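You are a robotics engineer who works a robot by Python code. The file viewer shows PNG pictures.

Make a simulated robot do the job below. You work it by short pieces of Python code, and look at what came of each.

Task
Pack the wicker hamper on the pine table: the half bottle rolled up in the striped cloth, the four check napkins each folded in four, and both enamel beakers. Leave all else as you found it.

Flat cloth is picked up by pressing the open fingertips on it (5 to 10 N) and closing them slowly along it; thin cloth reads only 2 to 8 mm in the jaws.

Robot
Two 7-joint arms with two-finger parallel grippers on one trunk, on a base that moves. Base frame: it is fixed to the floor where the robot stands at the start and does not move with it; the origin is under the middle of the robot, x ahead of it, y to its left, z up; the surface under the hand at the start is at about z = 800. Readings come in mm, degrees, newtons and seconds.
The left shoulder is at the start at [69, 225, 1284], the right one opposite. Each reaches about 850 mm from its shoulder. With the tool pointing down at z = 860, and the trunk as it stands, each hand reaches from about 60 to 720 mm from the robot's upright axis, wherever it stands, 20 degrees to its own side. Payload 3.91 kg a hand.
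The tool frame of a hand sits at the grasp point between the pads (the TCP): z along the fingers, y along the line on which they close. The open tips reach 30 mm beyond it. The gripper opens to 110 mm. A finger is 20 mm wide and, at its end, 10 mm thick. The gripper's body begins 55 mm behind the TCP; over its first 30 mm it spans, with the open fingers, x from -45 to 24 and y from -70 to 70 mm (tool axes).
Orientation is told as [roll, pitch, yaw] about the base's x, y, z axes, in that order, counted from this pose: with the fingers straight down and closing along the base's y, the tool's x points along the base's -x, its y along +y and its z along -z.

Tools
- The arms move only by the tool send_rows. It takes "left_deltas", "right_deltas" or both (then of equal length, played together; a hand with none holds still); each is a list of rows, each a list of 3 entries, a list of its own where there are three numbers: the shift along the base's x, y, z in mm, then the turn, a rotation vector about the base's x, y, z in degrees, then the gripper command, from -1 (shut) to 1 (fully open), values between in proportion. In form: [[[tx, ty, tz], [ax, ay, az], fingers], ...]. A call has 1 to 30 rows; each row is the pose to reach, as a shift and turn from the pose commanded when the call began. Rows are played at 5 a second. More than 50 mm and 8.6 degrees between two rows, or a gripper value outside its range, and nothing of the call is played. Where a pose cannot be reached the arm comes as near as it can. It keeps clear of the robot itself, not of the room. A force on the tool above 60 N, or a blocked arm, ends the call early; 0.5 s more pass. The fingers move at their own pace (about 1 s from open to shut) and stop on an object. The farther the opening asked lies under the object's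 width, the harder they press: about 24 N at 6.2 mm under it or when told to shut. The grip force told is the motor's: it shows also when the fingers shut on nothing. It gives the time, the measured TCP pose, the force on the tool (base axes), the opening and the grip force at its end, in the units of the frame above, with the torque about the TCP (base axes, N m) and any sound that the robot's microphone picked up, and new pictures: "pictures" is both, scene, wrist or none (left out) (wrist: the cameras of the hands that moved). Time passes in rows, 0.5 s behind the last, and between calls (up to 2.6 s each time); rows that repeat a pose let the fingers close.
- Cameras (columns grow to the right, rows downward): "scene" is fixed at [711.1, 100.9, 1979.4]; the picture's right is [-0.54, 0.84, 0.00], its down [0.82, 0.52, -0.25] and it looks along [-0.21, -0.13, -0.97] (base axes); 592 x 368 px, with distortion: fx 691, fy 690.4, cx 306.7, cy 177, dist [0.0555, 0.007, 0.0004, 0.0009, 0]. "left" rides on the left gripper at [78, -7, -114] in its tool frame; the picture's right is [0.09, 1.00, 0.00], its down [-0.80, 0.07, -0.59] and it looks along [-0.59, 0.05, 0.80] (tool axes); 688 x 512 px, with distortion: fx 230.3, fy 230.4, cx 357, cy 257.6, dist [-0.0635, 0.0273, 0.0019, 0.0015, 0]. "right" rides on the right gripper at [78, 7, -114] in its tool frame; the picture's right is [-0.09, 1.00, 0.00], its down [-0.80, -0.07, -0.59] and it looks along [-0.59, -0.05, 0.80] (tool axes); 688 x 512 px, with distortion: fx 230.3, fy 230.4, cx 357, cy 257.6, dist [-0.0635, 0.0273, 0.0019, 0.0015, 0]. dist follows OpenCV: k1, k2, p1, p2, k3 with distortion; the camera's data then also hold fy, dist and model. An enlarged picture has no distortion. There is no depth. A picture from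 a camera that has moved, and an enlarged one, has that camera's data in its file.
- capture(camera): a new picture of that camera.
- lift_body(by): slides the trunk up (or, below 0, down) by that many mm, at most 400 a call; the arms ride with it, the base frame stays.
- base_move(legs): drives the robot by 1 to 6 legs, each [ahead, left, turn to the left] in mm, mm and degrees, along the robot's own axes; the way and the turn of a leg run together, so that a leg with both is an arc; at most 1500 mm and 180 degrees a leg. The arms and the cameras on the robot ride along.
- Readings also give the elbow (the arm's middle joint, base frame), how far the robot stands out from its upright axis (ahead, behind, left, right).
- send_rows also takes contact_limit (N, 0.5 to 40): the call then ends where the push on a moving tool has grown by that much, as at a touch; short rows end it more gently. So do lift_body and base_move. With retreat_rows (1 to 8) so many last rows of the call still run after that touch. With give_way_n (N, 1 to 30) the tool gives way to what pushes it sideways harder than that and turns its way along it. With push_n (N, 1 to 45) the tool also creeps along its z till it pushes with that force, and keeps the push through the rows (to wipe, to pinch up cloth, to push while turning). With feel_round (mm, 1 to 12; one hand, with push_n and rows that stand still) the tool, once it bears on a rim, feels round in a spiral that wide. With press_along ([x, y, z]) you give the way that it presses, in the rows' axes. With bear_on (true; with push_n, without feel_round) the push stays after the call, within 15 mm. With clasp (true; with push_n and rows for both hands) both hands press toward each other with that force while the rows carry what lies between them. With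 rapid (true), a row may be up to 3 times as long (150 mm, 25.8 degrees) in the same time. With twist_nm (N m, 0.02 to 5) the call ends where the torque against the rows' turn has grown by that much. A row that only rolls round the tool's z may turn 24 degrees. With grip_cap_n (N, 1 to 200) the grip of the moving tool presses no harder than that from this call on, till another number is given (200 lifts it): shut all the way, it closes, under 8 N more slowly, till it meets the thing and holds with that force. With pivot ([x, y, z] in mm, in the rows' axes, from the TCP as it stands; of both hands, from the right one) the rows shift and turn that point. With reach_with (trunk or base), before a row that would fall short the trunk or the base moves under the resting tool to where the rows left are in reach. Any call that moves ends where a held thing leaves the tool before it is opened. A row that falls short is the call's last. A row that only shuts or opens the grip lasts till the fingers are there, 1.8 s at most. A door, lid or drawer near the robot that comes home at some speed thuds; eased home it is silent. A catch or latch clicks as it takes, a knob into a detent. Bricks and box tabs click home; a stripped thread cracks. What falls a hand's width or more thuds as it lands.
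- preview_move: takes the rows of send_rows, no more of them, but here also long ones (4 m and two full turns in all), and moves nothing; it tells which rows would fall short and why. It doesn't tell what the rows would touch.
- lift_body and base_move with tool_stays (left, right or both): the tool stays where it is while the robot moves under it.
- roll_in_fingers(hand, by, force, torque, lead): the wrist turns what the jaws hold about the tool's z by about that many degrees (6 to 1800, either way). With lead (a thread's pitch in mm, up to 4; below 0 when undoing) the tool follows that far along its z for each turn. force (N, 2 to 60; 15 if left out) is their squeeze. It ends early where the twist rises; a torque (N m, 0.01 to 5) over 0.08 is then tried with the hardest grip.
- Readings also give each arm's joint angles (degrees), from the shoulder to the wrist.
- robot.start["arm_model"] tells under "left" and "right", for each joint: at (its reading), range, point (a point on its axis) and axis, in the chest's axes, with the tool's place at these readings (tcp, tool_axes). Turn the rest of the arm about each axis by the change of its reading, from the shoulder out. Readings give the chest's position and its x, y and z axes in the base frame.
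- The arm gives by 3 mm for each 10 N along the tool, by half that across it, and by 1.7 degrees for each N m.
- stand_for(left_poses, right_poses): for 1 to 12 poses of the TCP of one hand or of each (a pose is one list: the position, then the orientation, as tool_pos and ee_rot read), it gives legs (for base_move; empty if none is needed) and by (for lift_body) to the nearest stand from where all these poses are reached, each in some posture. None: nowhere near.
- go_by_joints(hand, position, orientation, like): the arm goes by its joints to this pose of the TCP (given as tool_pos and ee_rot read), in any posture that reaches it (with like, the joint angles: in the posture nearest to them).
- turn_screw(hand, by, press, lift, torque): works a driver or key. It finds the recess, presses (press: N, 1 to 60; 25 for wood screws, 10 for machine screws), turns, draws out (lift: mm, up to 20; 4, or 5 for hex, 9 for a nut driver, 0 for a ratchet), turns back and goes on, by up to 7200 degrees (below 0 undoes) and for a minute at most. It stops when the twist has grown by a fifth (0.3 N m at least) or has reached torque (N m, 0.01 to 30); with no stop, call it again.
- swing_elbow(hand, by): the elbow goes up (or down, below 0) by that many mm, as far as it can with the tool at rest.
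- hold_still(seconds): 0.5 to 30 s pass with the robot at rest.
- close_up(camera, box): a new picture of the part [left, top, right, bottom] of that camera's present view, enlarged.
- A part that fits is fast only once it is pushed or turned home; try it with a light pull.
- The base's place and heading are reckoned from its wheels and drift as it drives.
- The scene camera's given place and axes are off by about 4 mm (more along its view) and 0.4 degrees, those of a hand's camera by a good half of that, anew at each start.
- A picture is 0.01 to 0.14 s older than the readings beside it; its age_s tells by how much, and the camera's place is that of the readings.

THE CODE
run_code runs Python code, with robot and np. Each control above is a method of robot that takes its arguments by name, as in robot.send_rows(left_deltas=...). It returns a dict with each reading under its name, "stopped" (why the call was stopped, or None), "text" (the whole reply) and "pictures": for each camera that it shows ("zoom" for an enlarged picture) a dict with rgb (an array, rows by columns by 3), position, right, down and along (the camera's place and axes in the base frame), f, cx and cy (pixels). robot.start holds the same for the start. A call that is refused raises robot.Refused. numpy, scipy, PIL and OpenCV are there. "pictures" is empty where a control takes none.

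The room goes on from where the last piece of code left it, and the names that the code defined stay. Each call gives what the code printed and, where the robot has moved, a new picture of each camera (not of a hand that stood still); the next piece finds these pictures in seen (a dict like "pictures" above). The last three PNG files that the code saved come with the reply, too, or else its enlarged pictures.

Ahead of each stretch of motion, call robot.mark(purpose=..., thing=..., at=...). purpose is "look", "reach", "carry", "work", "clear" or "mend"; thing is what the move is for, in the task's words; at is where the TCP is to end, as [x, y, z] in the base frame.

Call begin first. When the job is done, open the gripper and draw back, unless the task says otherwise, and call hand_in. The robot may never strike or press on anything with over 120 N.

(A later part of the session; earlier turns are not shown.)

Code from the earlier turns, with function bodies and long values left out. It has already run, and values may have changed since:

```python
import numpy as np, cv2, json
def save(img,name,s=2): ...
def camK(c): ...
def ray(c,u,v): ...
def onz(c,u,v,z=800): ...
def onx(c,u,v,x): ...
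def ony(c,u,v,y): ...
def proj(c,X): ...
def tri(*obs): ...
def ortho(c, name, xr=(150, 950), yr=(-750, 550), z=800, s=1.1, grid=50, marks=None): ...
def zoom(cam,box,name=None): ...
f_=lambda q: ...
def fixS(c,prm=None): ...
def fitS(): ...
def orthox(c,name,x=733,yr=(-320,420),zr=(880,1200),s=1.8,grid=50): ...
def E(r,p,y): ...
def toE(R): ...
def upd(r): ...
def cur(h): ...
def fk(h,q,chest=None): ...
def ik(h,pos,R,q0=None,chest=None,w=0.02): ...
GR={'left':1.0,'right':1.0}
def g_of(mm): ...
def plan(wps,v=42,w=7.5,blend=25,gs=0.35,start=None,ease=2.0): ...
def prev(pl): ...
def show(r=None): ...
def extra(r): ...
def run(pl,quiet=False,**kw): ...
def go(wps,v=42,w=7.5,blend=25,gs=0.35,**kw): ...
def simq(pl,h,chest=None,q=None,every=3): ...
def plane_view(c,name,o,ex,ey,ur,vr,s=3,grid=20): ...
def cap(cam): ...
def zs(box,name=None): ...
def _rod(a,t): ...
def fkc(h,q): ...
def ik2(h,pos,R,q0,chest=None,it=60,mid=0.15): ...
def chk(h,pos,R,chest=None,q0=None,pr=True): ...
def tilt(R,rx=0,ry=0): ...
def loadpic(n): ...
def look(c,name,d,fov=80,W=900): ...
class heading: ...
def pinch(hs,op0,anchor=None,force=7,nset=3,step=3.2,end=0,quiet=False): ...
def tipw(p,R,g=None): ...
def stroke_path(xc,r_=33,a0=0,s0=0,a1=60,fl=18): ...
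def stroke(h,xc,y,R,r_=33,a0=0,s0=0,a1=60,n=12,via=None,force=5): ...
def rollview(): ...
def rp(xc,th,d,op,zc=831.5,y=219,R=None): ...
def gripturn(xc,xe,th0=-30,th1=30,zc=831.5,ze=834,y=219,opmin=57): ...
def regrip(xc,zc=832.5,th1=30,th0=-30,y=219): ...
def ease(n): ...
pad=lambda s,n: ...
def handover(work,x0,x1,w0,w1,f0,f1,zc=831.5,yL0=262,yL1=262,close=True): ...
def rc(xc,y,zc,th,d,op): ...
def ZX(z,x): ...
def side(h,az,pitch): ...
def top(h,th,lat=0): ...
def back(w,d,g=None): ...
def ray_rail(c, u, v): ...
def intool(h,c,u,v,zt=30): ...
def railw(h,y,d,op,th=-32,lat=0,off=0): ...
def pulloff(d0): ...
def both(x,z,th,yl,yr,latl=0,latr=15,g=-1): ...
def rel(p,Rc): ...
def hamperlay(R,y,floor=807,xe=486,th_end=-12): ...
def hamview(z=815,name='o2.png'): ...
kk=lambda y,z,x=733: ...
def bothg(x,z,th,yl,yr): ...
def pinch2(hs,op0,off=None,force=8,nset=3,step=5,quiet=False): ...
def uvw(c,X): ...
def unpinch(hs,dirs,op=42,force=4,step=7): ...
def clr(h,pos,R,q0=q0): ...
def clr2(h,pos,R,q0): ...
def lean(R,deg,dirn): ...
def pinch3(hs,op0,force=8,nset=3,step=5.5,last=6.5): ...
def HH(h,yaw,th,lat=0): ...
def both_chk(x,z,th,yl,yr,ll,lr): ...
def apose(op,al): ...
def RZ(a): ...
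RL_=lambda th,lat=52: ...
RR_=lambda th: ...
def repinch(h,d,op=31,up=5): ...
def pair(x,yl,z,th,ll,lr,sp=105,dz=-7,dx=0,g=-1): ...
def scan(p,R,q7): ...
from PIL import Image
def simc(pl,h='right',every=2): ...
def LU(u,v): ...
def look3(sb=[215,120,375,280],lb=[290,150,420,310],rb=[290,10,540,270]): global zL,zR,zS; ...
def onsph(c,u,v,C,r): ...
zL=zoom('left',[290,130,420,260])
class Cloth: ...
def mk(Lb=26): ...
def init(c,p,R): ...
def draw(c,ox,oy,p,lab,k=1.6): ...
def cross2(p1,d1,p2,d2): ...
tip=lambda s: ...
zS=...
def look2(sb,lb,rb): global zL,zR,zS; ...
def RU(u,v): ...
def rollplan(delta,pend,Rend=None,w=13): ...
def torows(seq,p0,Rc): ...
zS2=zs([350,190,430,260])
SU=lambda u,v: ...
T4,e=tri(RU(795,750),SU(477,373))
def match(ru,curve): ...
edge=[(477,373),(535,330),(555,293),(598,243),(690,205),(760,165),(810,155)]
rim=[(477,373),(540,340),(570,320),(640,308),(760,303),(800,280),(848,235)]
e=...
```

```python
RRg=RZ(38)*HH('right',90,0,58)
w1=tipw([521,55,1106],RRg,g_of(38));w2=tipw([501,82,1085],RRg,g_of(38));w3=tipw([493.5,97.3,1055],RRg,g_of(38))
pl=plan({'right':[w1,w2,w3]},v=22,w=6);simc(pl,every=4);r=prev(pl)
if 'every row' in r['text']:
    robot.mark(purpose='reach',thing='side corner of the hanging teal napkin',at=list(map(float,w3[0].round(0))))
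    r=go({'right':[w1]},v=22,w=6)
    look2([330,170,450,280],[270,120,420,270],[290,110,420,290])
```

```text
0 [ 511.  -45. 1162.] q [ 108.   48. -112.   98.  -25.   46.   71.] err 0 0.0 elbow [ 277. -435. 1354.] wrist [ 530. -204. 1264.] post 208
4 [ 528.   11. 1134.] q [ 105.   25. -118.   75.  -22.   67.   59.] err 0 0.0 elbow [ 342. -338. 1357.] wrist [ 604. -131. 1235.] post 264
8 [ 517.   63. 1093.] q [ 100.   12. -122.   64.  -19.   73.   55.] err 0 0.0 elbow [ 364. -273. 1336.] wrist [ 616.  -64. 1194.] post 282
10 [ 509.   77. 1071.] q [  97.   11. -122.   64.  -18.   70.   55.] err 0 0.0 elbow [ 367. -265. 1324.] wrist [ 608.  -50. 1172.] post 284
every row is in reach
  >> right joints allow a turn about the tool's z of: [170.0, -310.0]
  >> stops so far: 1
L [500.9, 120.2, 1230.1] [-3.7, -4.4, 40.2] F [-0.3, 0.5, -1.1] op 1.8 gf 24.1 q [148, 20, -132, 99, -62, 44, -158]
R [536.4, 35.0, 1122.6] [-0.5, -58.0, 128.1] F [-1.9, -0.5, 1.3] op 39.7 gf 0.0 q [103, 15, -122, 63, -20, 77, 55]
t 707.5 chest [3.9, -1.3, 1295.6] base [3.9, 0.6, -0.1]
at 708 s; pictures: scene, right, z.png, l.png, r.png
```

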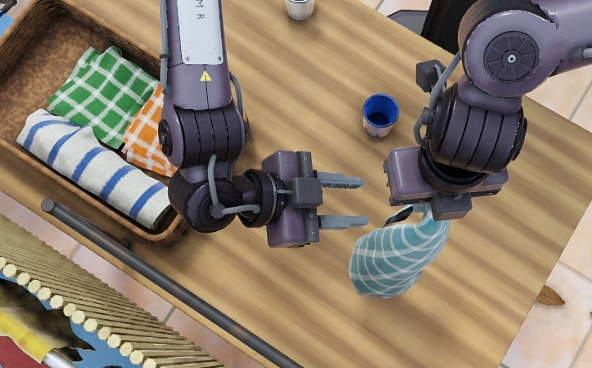

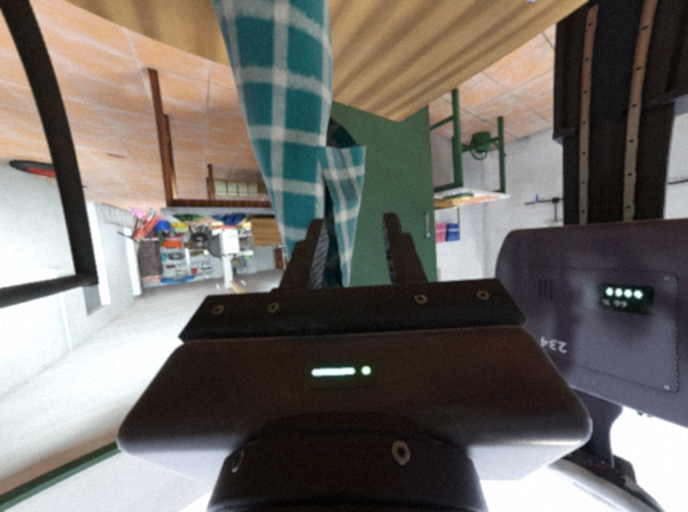

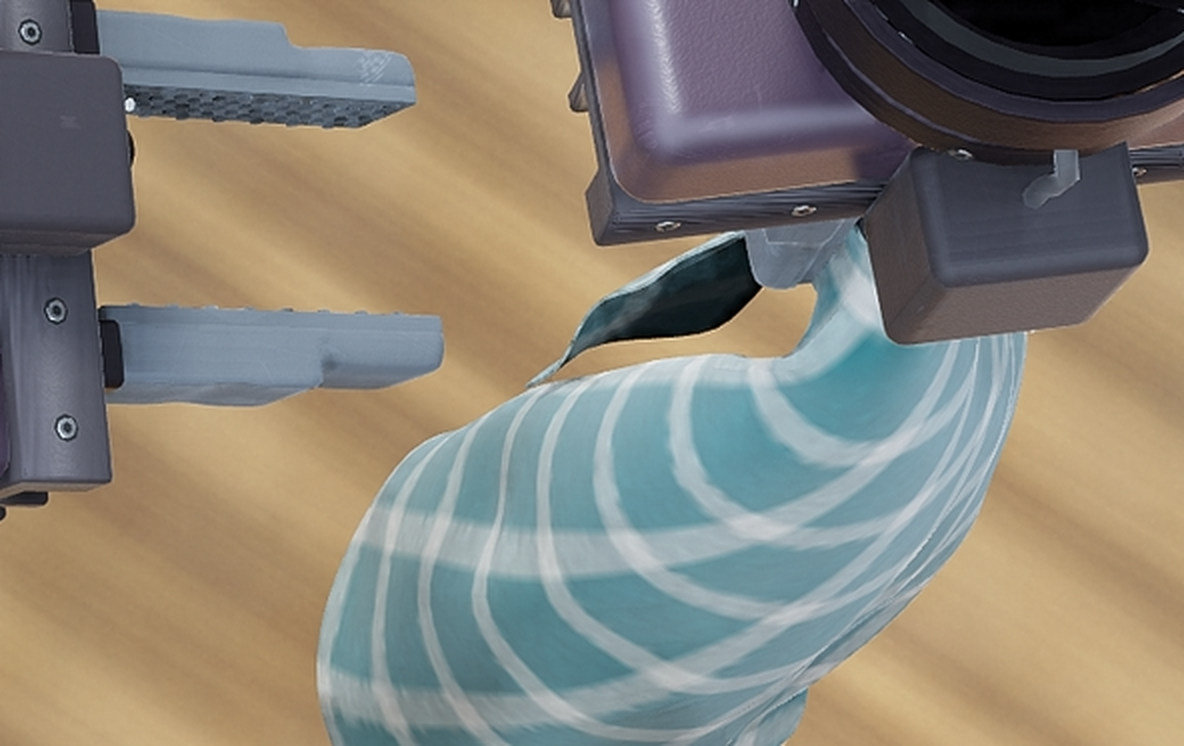

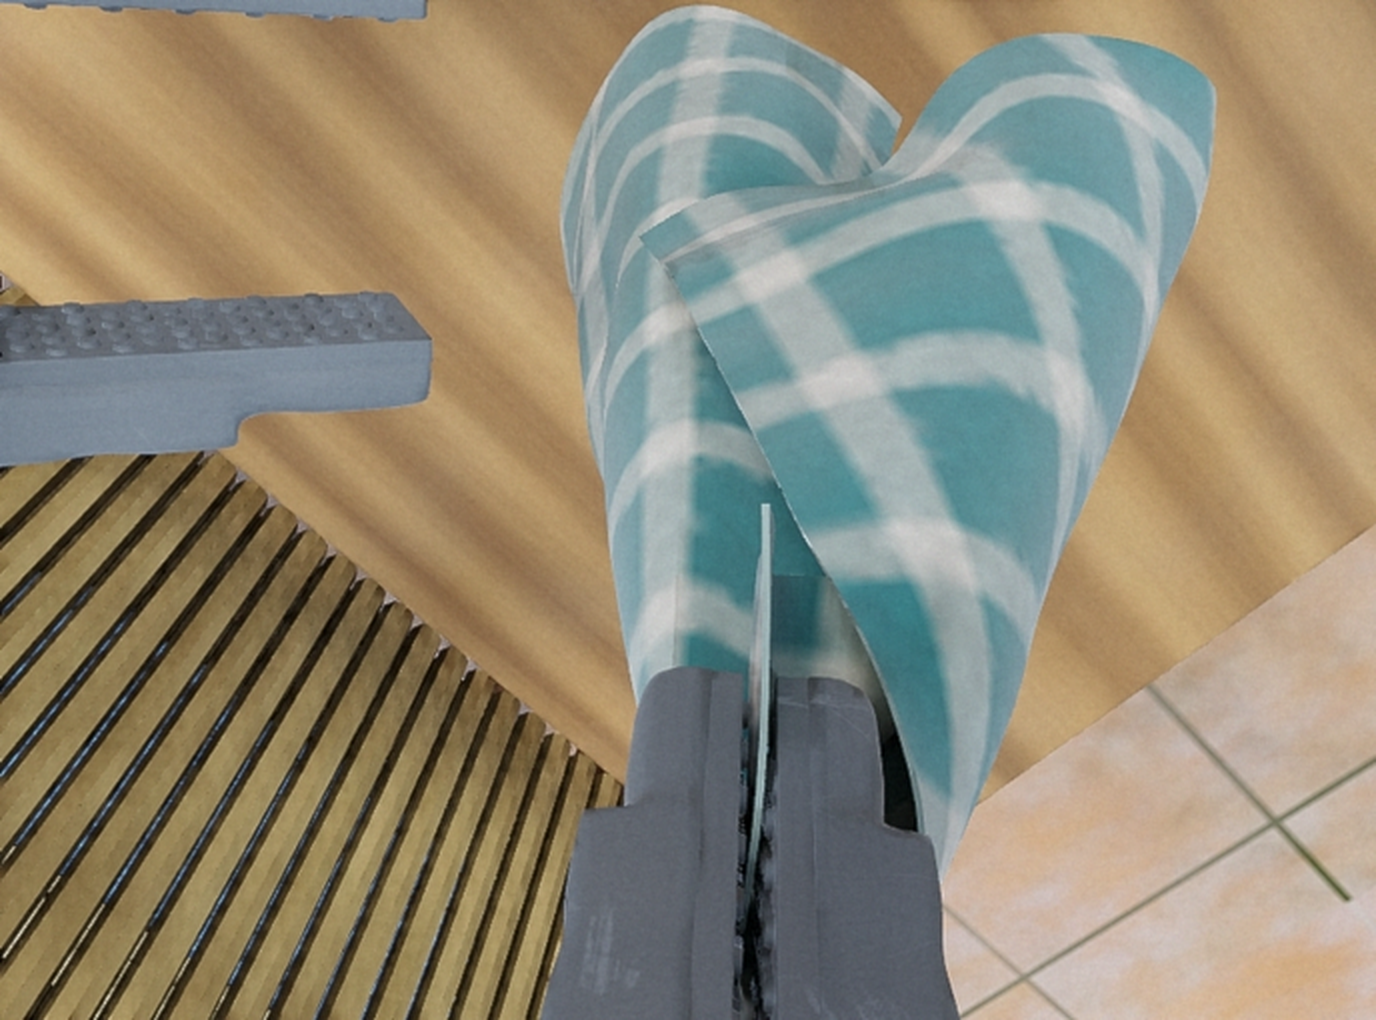

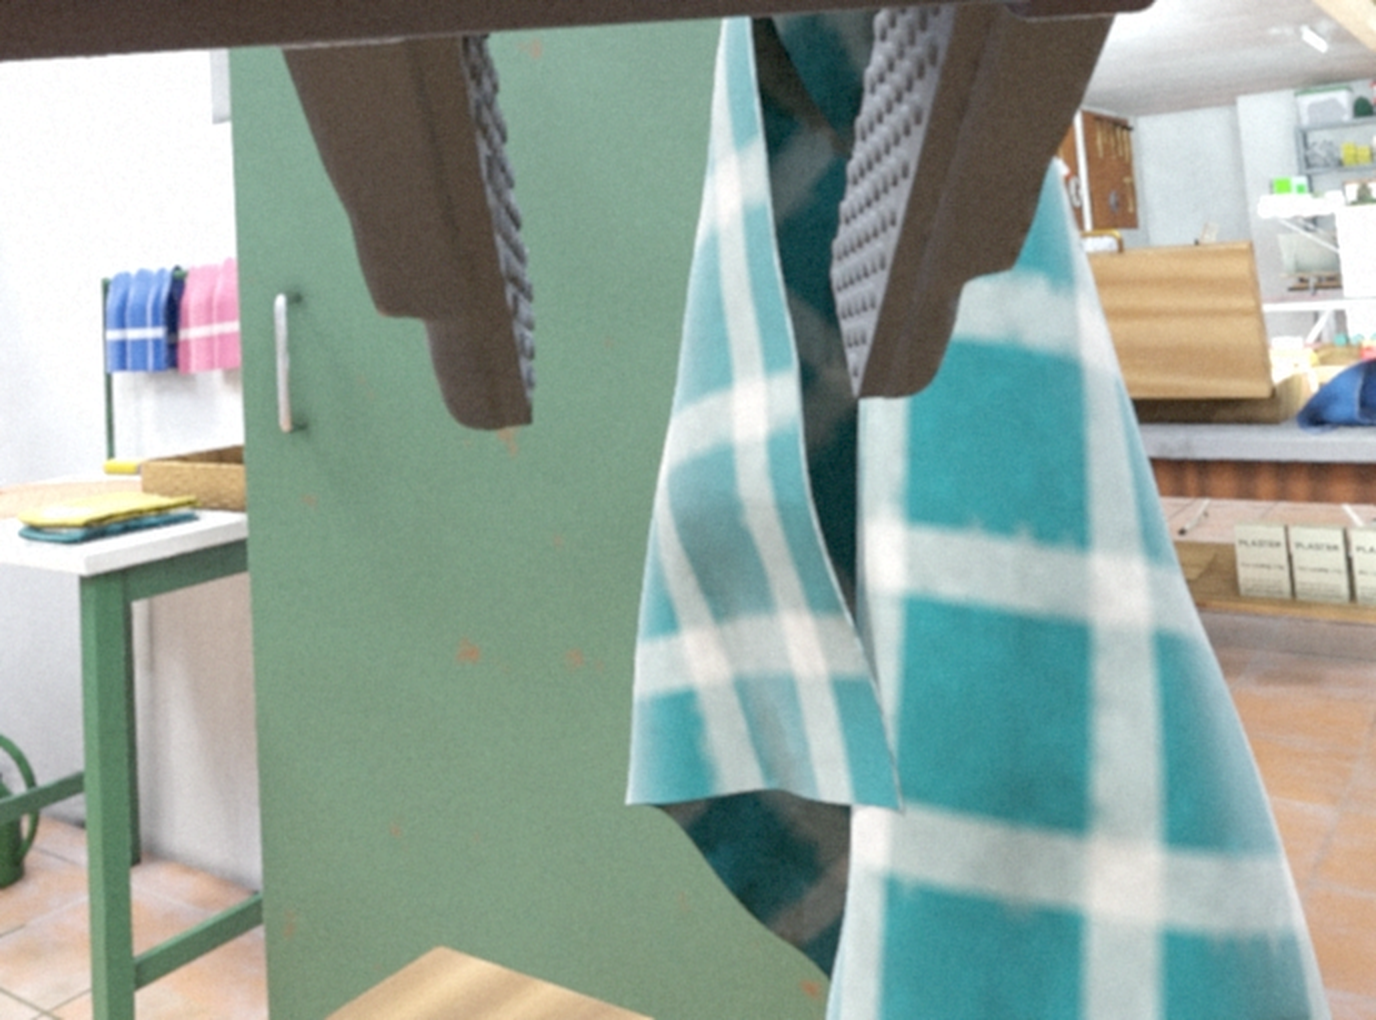

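```python
pR,RR=cur('right');M=RR.as_matrix()
SU=lambda u,v:(zS,u/2,v/2)
T4,e=tri(RU(902,810),SU(527,385));print('T4',T4.round(0),e,(M.T@(T4-pR)).round(0))
edge=[(527,385),(565,360),(578,328),(608,295),(680,258),(725,233)]
for ru in[(868,660),(820,540),(800,395),(780,270),(762,150)]:
    X,e,_=match(ru,edge);print('edge',ru,X,e,(M.T@(X-pR)).round(0))
sil=[(545,385),(590,372),(640,364),(700,356),(750,357)]
for ru in[(858,420),(858,550),(855,830)]:
    X,e,_=match(ru,sil);print('lobe',ru,X,e,(M.T@(X-pR)).round(0))
for w in(w2,w3):print((M.T@(tip(w)-pR)).round(0))
print(M.round(2))
```

```text
T4 [ 526.   90. 1039.] [2.4, 2.4] [ 45. -25.  86.]
edge (868, 660) [ 525.   90. 1059.] 0.0 [ 27. -24.  77.]
edge (820, 540) [ 518.   92. 1076.] 0.0 [ 10. -20.  73.]
edge (800, 395) [ 516.   93. 1097.] 0.0 [ -9. -19.  63.]
edge (780, 270) [ 512.   96. 1116.] 0.0 [-28. -18.  57.]
edge (762, 150) [ 507.  102. 1137.] 0.0 [-50. -18.  53.]
lobe (858, 420) [ 518.  107. 1091.] 0.0 [ -9. -29.  75.]
lobe (858, 550) [ 519.  101. 1072.] 0.0 [ 10. -26.  80.]
lobe (855, 830) [ 519.   93. 1033.] 0.0 [ 46. -21.  95.]
[ 1. -1. 70.]
[ 17.  -4. 100.]
[[ 0.33 -0.79 -0.52]
 [-0.42 -0.61  0.67]
 [-0.85 -0.   -0.53]]
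at 708 s; pictures: none, as the robot has not moved
```

```python
P=[pR+M@np.array(a,float) for a in([-5,-5.5,24],[-2,-5.5,48],[17,-4,69])]
robot.mark(purpose='reach',thing='side corner of the hanging teal napkin',at=list(map(float,P[-1].round(0))))
pl=plan({'right':[(p,RR,GR['right']) for p in P]},v=11,w=6,blend=7)
pl['right']+=[(P[-1],RR,g_of(28)),(P[-1],RR,g_of(14)),(P[-1],RR,-1),(P[-1],RR,-1)]
r=run(pl)
look2([330,170,450,280],[270,120,420,270],[290,150,420,290])
```

```text
>> left_mean force: [-0.11, 0.68, -1.17]
  >> right_mean force: [-2.23, -0.35, 1.22]
  >> right joints allow a turn about the tool's z of: [170.0, -280.0]
  >> stops so far: 1
L [501.0, 120.7, 1230.0] [-3.7, -4.4, 40.2] F [-0.1, 0.6, -1.1] op 1.8 gf 24.6 q [148, 20, -132, 99, -62, 44, -158]
R [509.7, 77.7, 1071.0] [-0.3, -57.9, 128.4] F [-2.4, -0.3, 1.1] op 1.8 gf 24.3 q [98, 11, -121, 65, -20, 69, 54]
t 711.8 chest [4.0, -0.9, 1295.6] base [3.9, 0.6, -0.1]
at 712 s; pictures: scene, right, z.png, l.png, r.png
```

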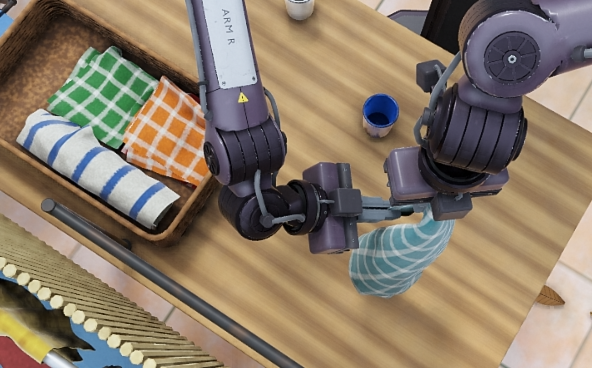

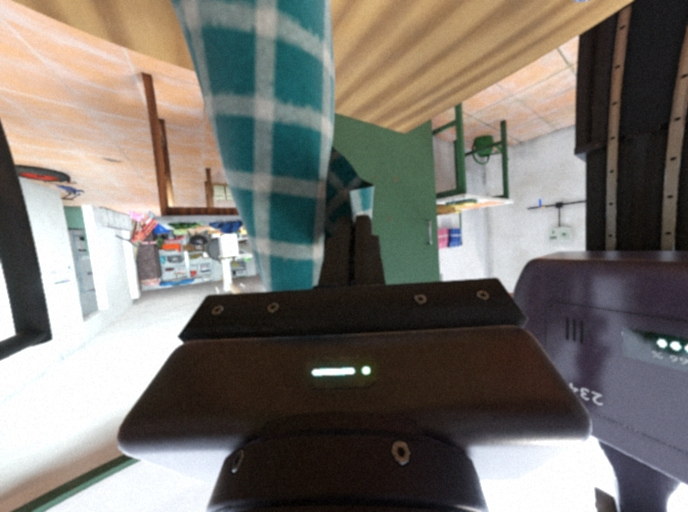

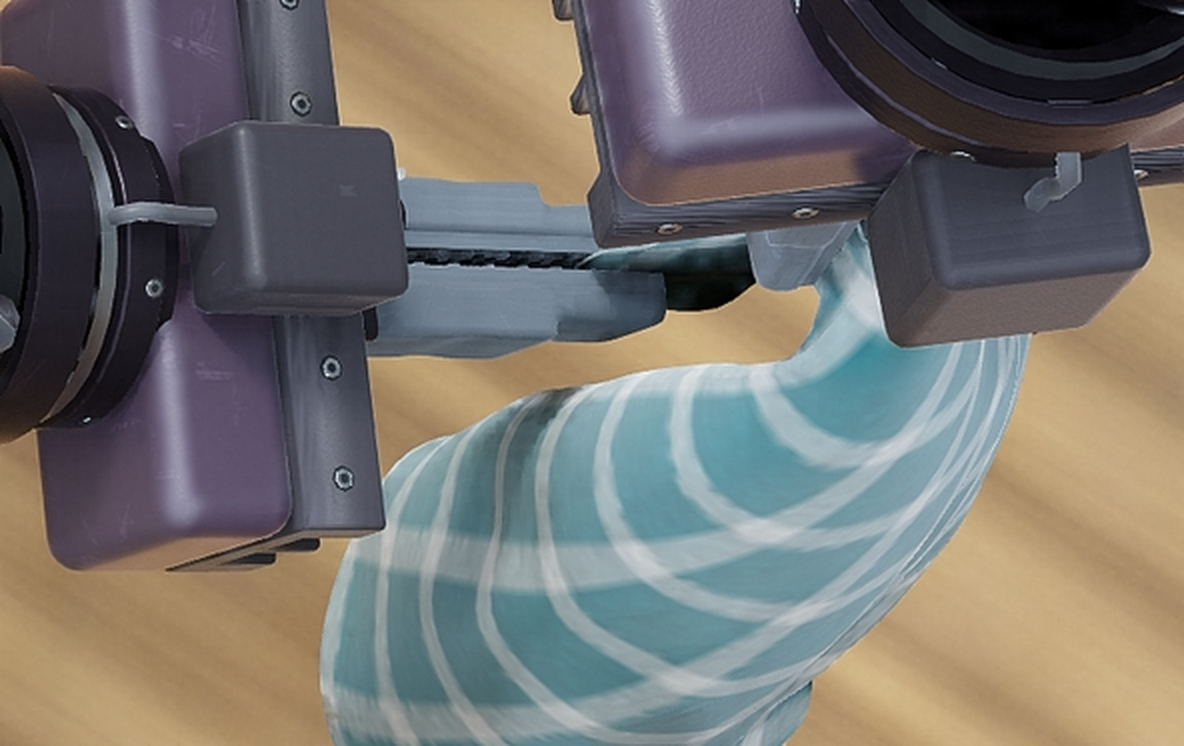

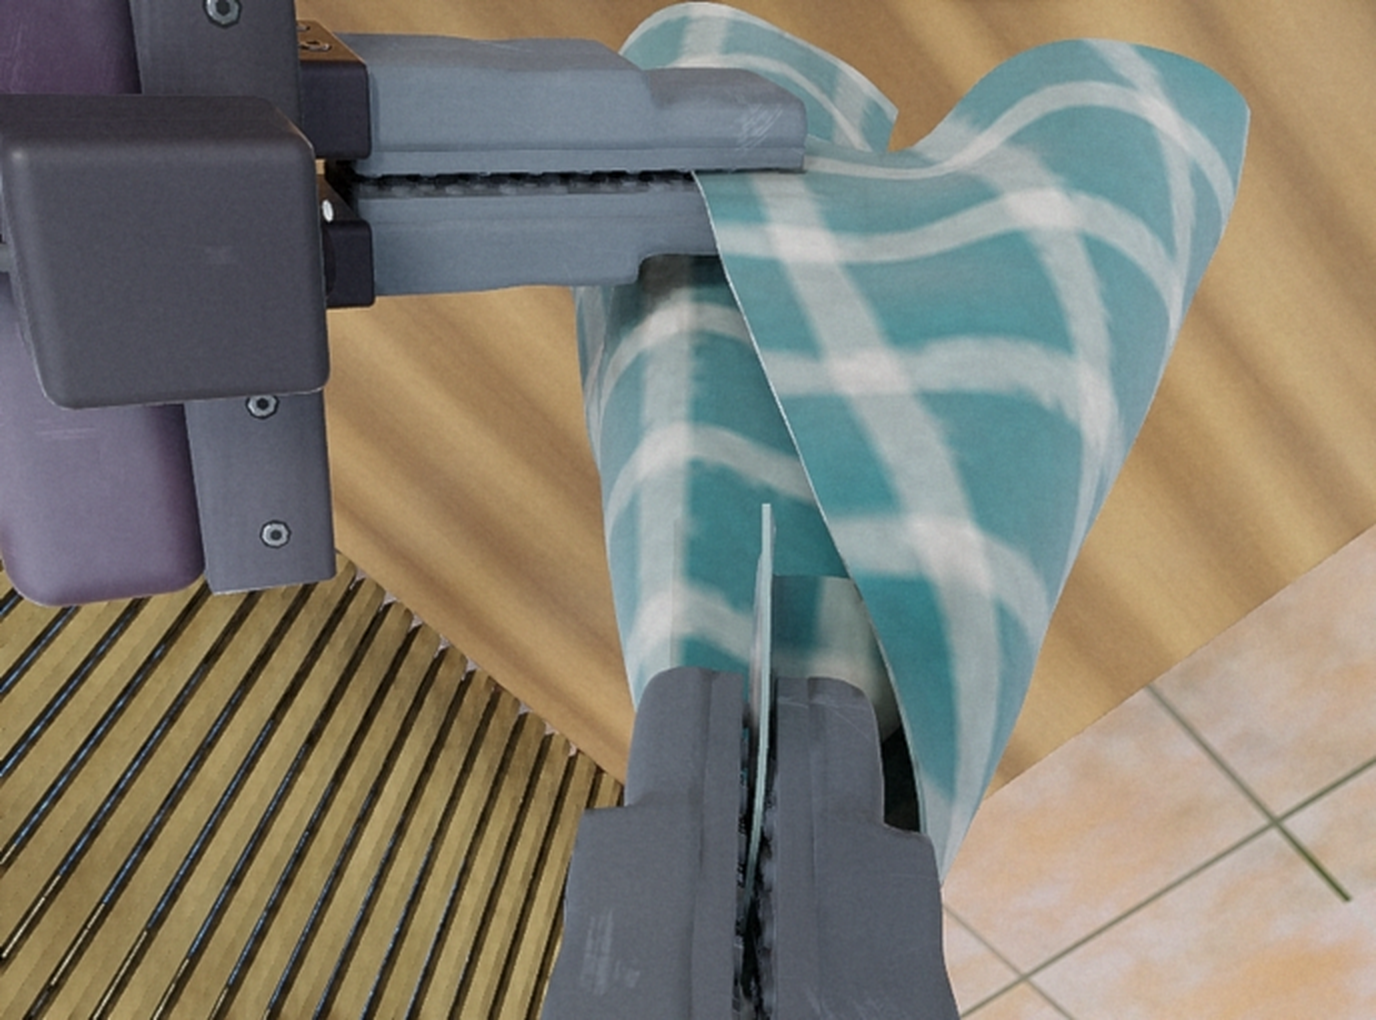

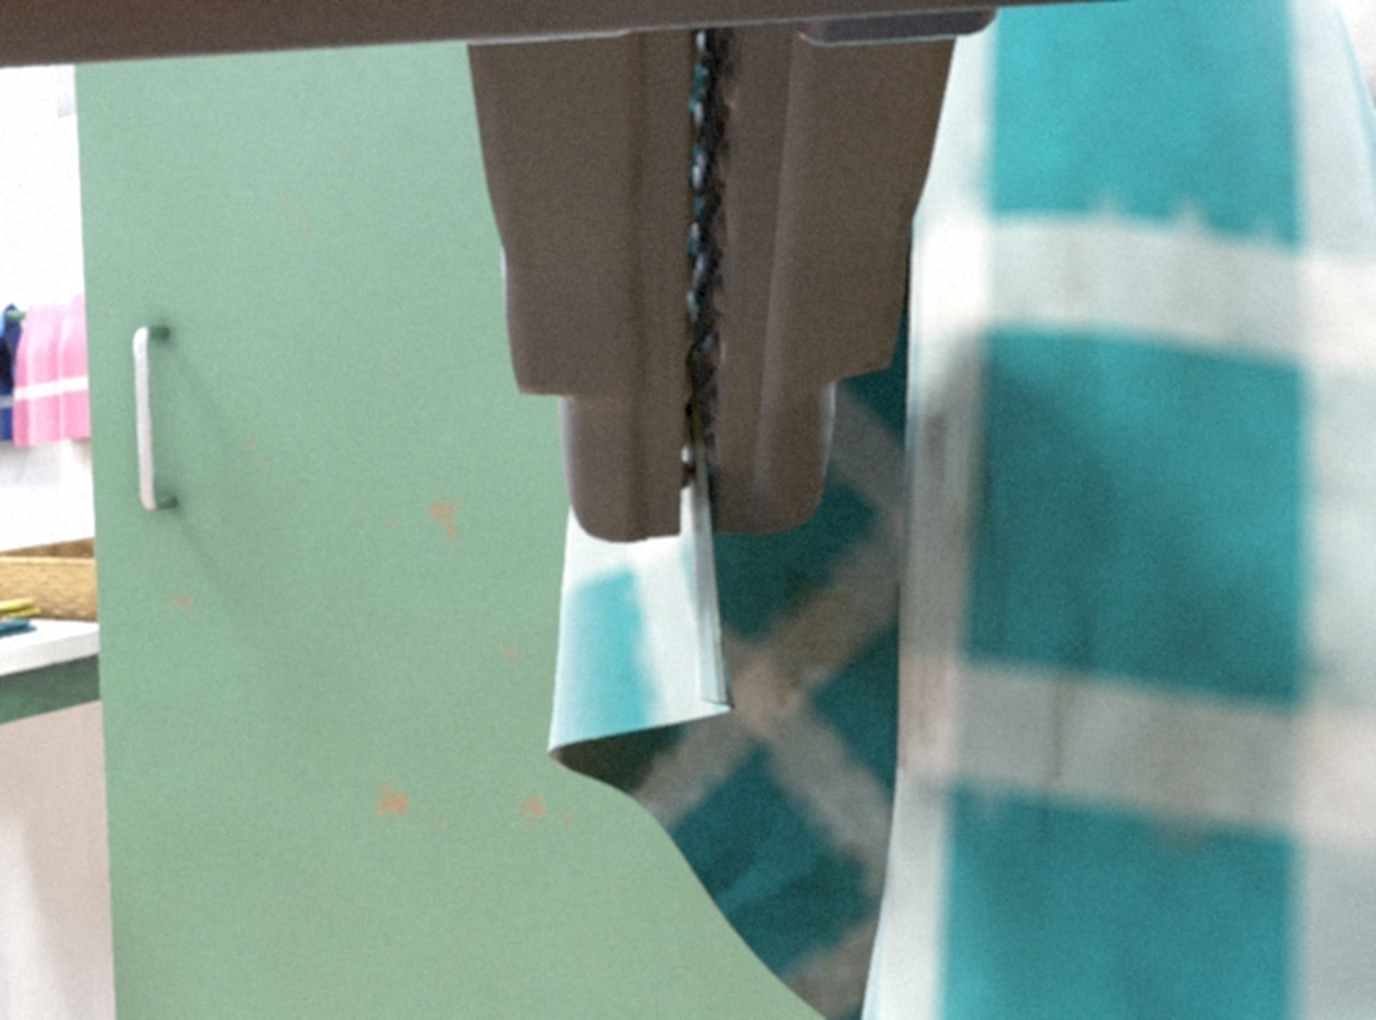

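```python
tl0=tip(cur('left'));tl1=np.array([590,160,1150.])
WL=[];WR=[]
rel=[(0,-45,-137),(2,-66,-127),(3,-92,-112),(3,-120,-93),(2,-148,-70),(1,-174,-45),(0,-197,-21),(0,-213,0)]
for i,rl in enumerate(rel):
    f=(i+1)/8;t_=tl0+(tl1-tl0)*f
    WL.append(tipw(t_,HH('left',-320+230*f,-6-16*f,-3*f),-1))
    WR.append(tipw(t_+rl,RZ(38*max(0,1-f*1.6))*HH('right',90,-22*f,58-53*f),-1))
pl=plan({'left':WL,'right':WR},v=30,w=8.2,blend=8)
print(len(pl['left']),[int(np.linalg.norm(tip(a)-tip(b))) for a,b in zip(pl['left'],pl['right'])])
simq(pl,'left',every=6);simc(pl,every=6);r=prev(pl)
```

```text
30 [146, 145, 144, 144, 143, 143, 143, 143, 143, 143, 144, 145, 147, 149, 151, 154, 157, 161, 165, 169, 173, 178, 183, 188, 193, 198, 202, 206, 211, 213]
0 [ 502.  121. 1229.] [ 147.   19. -132.   98.  -63.   44. -155.] 0.0 0.0 elbow [ 240.  311. 1528.]
6 [ 518.  129. 1219.] [ 141.   23. -126.   97.  -68.   35. -111.] 0.0 0.0 elbow [ 257.  328. 1507.]
12 [ 534.  137. 1208.] [ 135.   26. -121.   96.  -72.   27.  -65.] 0.0 0.0 elbow [ 272.  341. 1486.]
18 [ 551.  145. 1197.] [ 130.   28. -117.   95.  -75.   19.  -19.] 0.0 0.0 elbow [ 284.  352. 1465.]
24 [ 567.  153. 1186.] [ 125.   30. -113.   94.  -76.   11.   27.] 0.0 0.0 elbow [ 294.  362. 1443.]
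29 [ 579.  158. 1178.] [ 121.   32. -110.   93.  -77.    6.   61.] 0.0 0.0 elbow [ 300.  367. 1428.]
0 [ 512.   76. 1072.] q [  98.   12. -121.   64.  -20.   69.   54.] err 0 0.0 elbow [ 366. -267. 1326.] wrist [ 607.  -52. 1175.] post 284
6 [ 532.   48. 1080.] q [ 105.   20. -121.   78.  -24.   50.   58.] err 0 0.0 elbow [ 351. -311. 1360.] wrist [ 579.  -82. 1212.] post 274
12 [ 544.   15. 1099.] q [ 113.   26. -122.   90.  -30.   32.   66.] err 0 0.0 elbow [ 329. -339. 1396.] wrist [ 541.  -97. 1253.] post 263
18 [ 554.  -17. 1128.] q [ 122.   26. -122.   97.  -40.   21.   76.] err 0 0.0 elbow [ 310. -340. 1434.] wrist [ 512.  -95. 1296.] post 260
24 [ 568.  -45. 1159.] q [ 129.   22. -125.   95.  -49.   20.   76.] err 0 0.0 elbow [ 298. -319. 1467.] wrist [ 509.  -88. 1334.] post 266
29 [ 579.  -56. 1178.] q [ 133.   16. -126.   93.  -54.   20.   77.] err 0 0.0 elbow [ 293. -293. 1486.] wrist [ 508.  -72. 1353.] post 273
every row is in reach
at 712 s; pictures: scene
```

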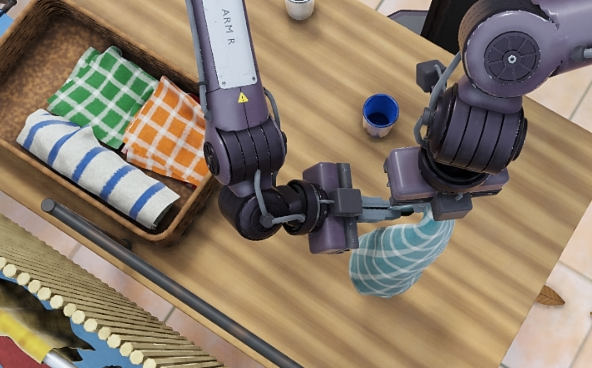

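```python
robot.mark(purpose='work',thing='spread the teal check napkin between both hands',at=list(map(float,WR[-1][0].round(0))))
r=run(pl)
```

```text
>> left joints allow a turn about the tool's z of: [250.0, -110.0]
  >> right joints allow a turn about the tool's z of: [110.0, -260.0]
  >> stops so far: 1
L [578.6, 157.8, 1178.3] [21.8, 2.5, -89.3] F [-1.6, -0.8, 0.3] op 1.8 gf 24.4 q [128, 30, -118, 96, -71, 11, 63]
R [578.4, -55.2, 1178.2] [-22.0, -4.8, 91.9] F [1.0, 3.1, -1.2] op 1.8 gf 23.8 q [134, 16, -126, 94, -54, 20, 78]
t 718.7 chest [3.9, -0.8, 1294.4] base [3.9, 0.6, -0.1]
at 719 s; pictures: scene, right, left
```

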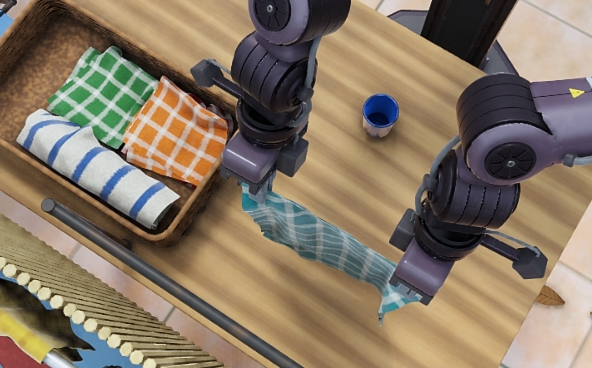

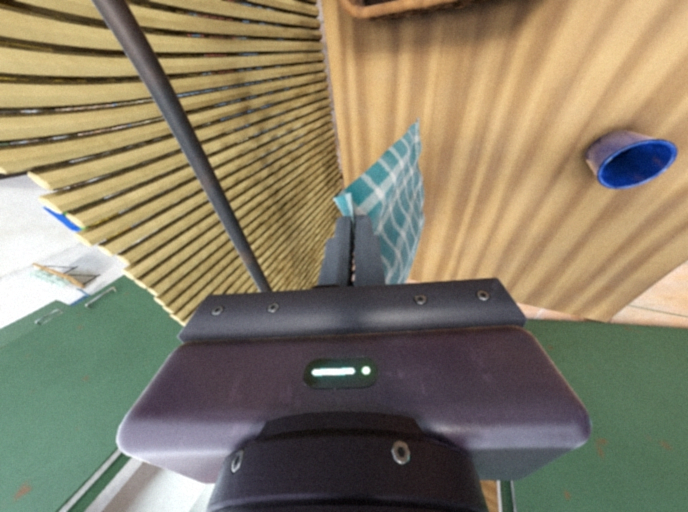

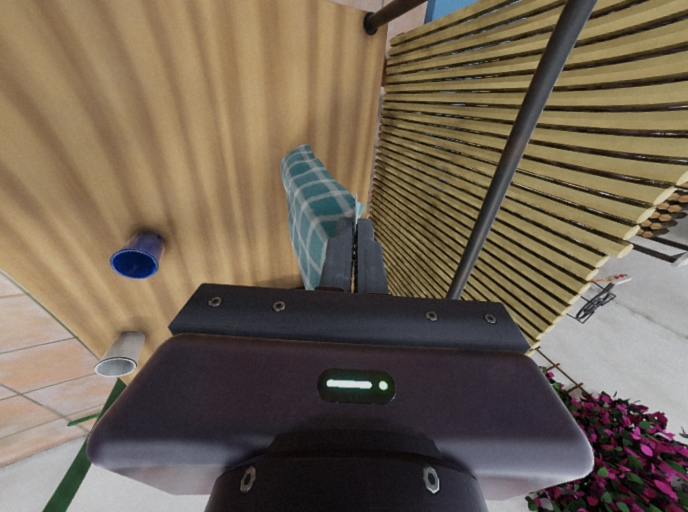

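```python
zS=zs([190,130,450,340]);Image.fromarray(zS['rgb']).resize((1184,746),Image.LANCZOS).save('z.png')
zL=zoom('left',[190,40,450,290]);Image.fromarray(zL['rgb']).resize((1376,1020),Image.LANCZOS).save('l.png')
zR=zoom('right',[260,40,520,290]);Image.fromarray(zR['rgb']).resize((1376,1020),Image.LANCZOS).save('r.png')
```

```text
at 720 s; pictures: z.png, l.png, r.png
```

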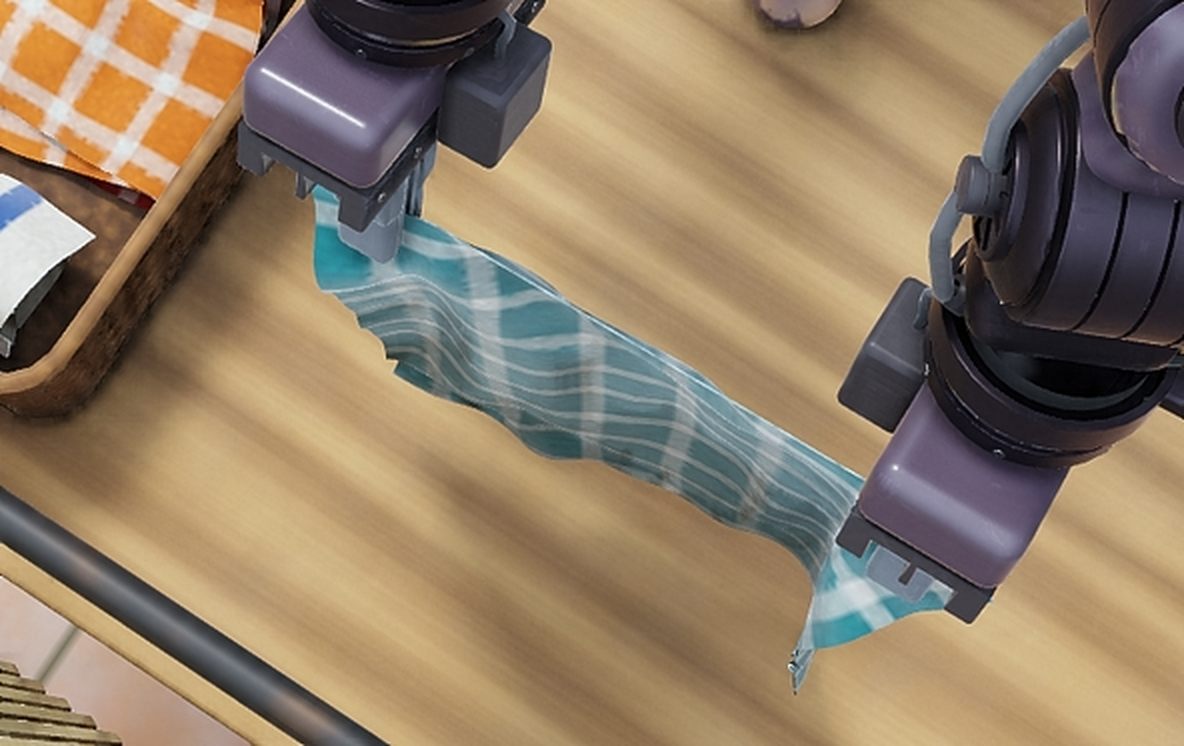

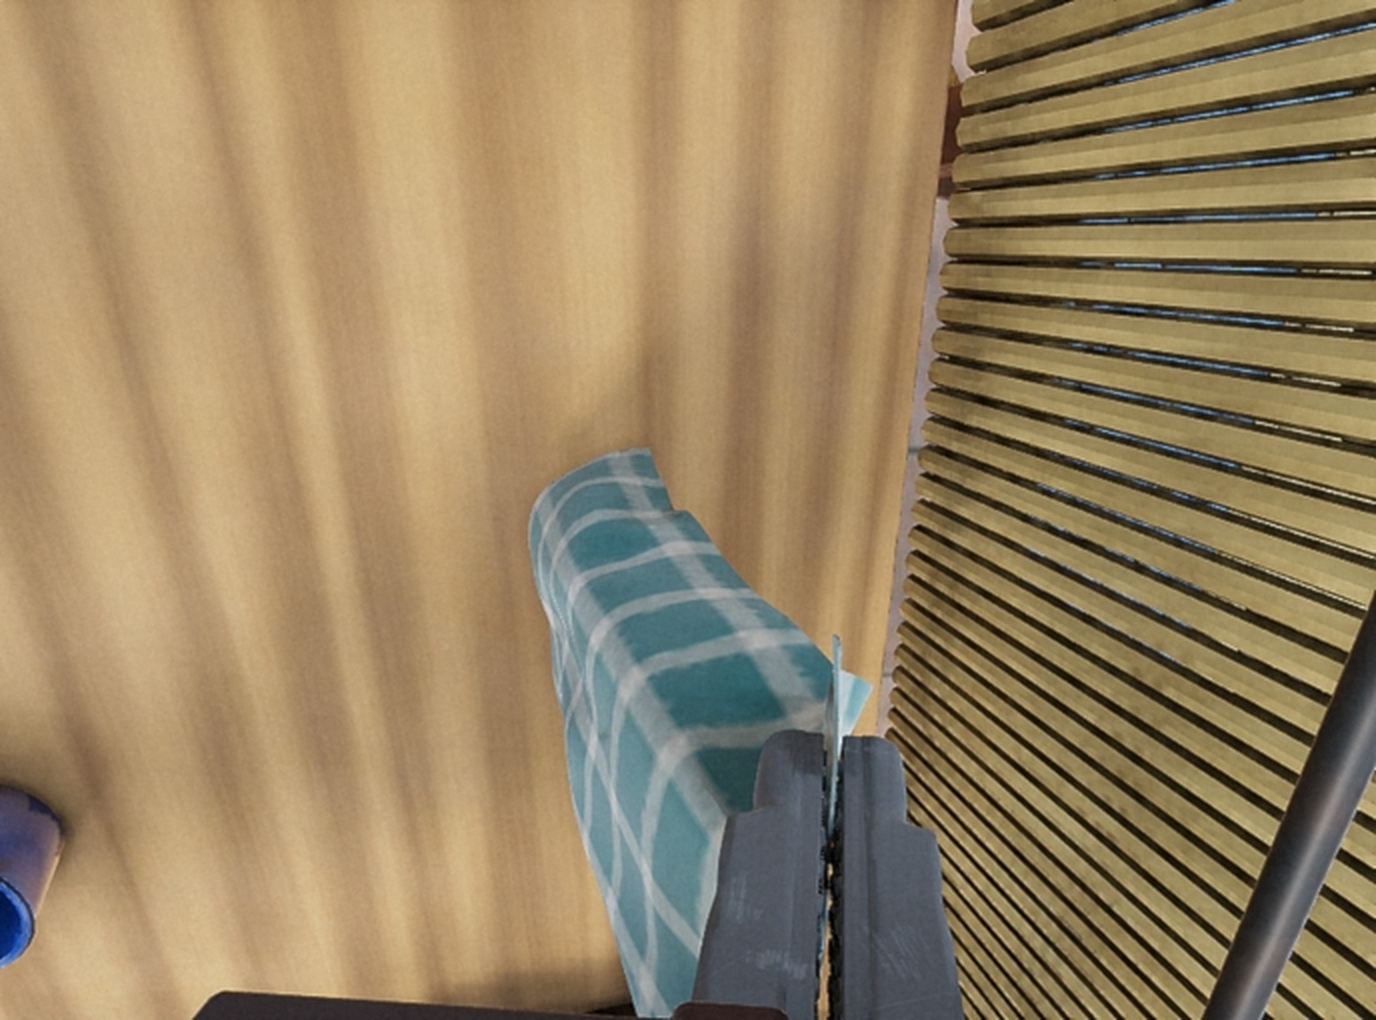

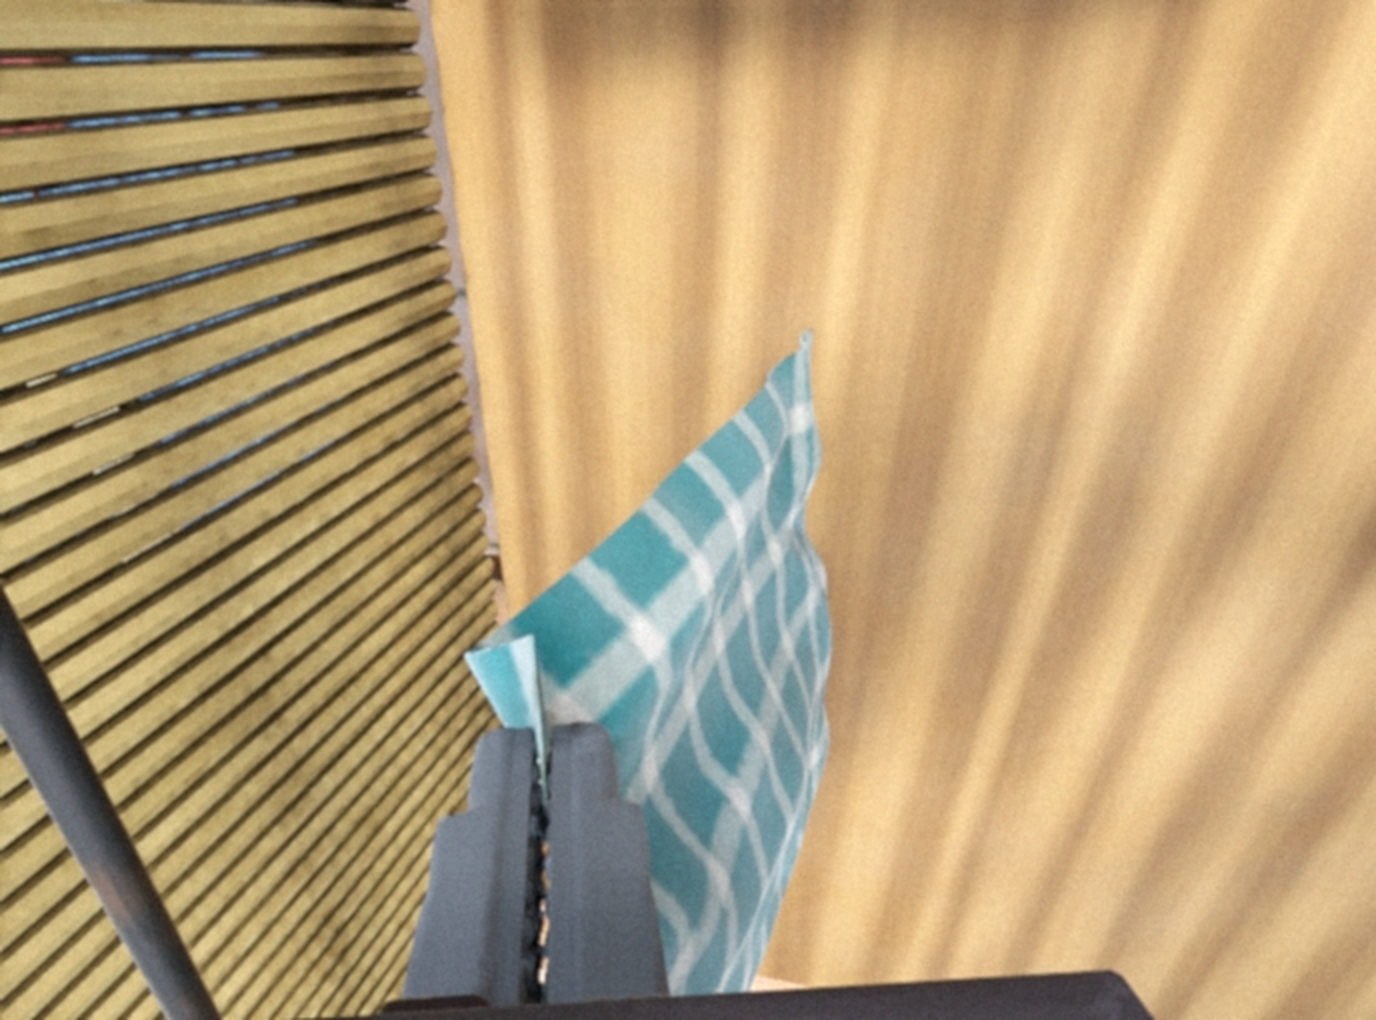

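```python
SU=lambda u,v:(zS,u/2,v/2)
X,e=tri(SU(794,694),(zL,650/2,449/2));print('T2',X.round(0),e)
X,e=tri(SU(394,376),(zR,808/2,330/2));print('T1',X.round(0),e)
X,e=tri(SU(812,648),(zL,868/2,685/2));print('left kink',X.round(0),e)
X,e=tri(SU(320,290),(zR,467/2,654/2));print('right kink',X.round(0),e)
X,e=tri(SU(810,580),(zL,530/2,520/2));print('bottom bend',X.round(0),e)
# stripe crossings on the held edge, assumed near z=1160
for q in[(470,245),(585,312),(690,378),(785,435)]: print(onz(*SU(*q),1150).round(0))
zS2=zs([235,175,345,275]);Image.fromarray(zS2['rgb']).resize((1184,746),Image.LANCZOS).save('z.png')
zS3=zs([325,225,435,335]);Image.fromarray(zS3['rgb']).resize((1184,746),Image.LANCZOS).save('o2.png')
```

```text
T2 [623. 164. 839.] [2.3, 2.3]
T1 [600. -65. 852.] [3.0, 3.0]
left kink [ 625.  147. 1086.] [1.5, 1.5]
right kink [ 617.  -63. 1131.] [2.2, 2.2]
bottom bend [572. 139. 853.] [8.0, 8.0]
[ 579.  -26. 1150.]
[ 578.   20. 1150.]
[ 578.   63. 1150.]
[ 577.  100. 1150.]
at 720 s; pictures: z.png, o2.png
```

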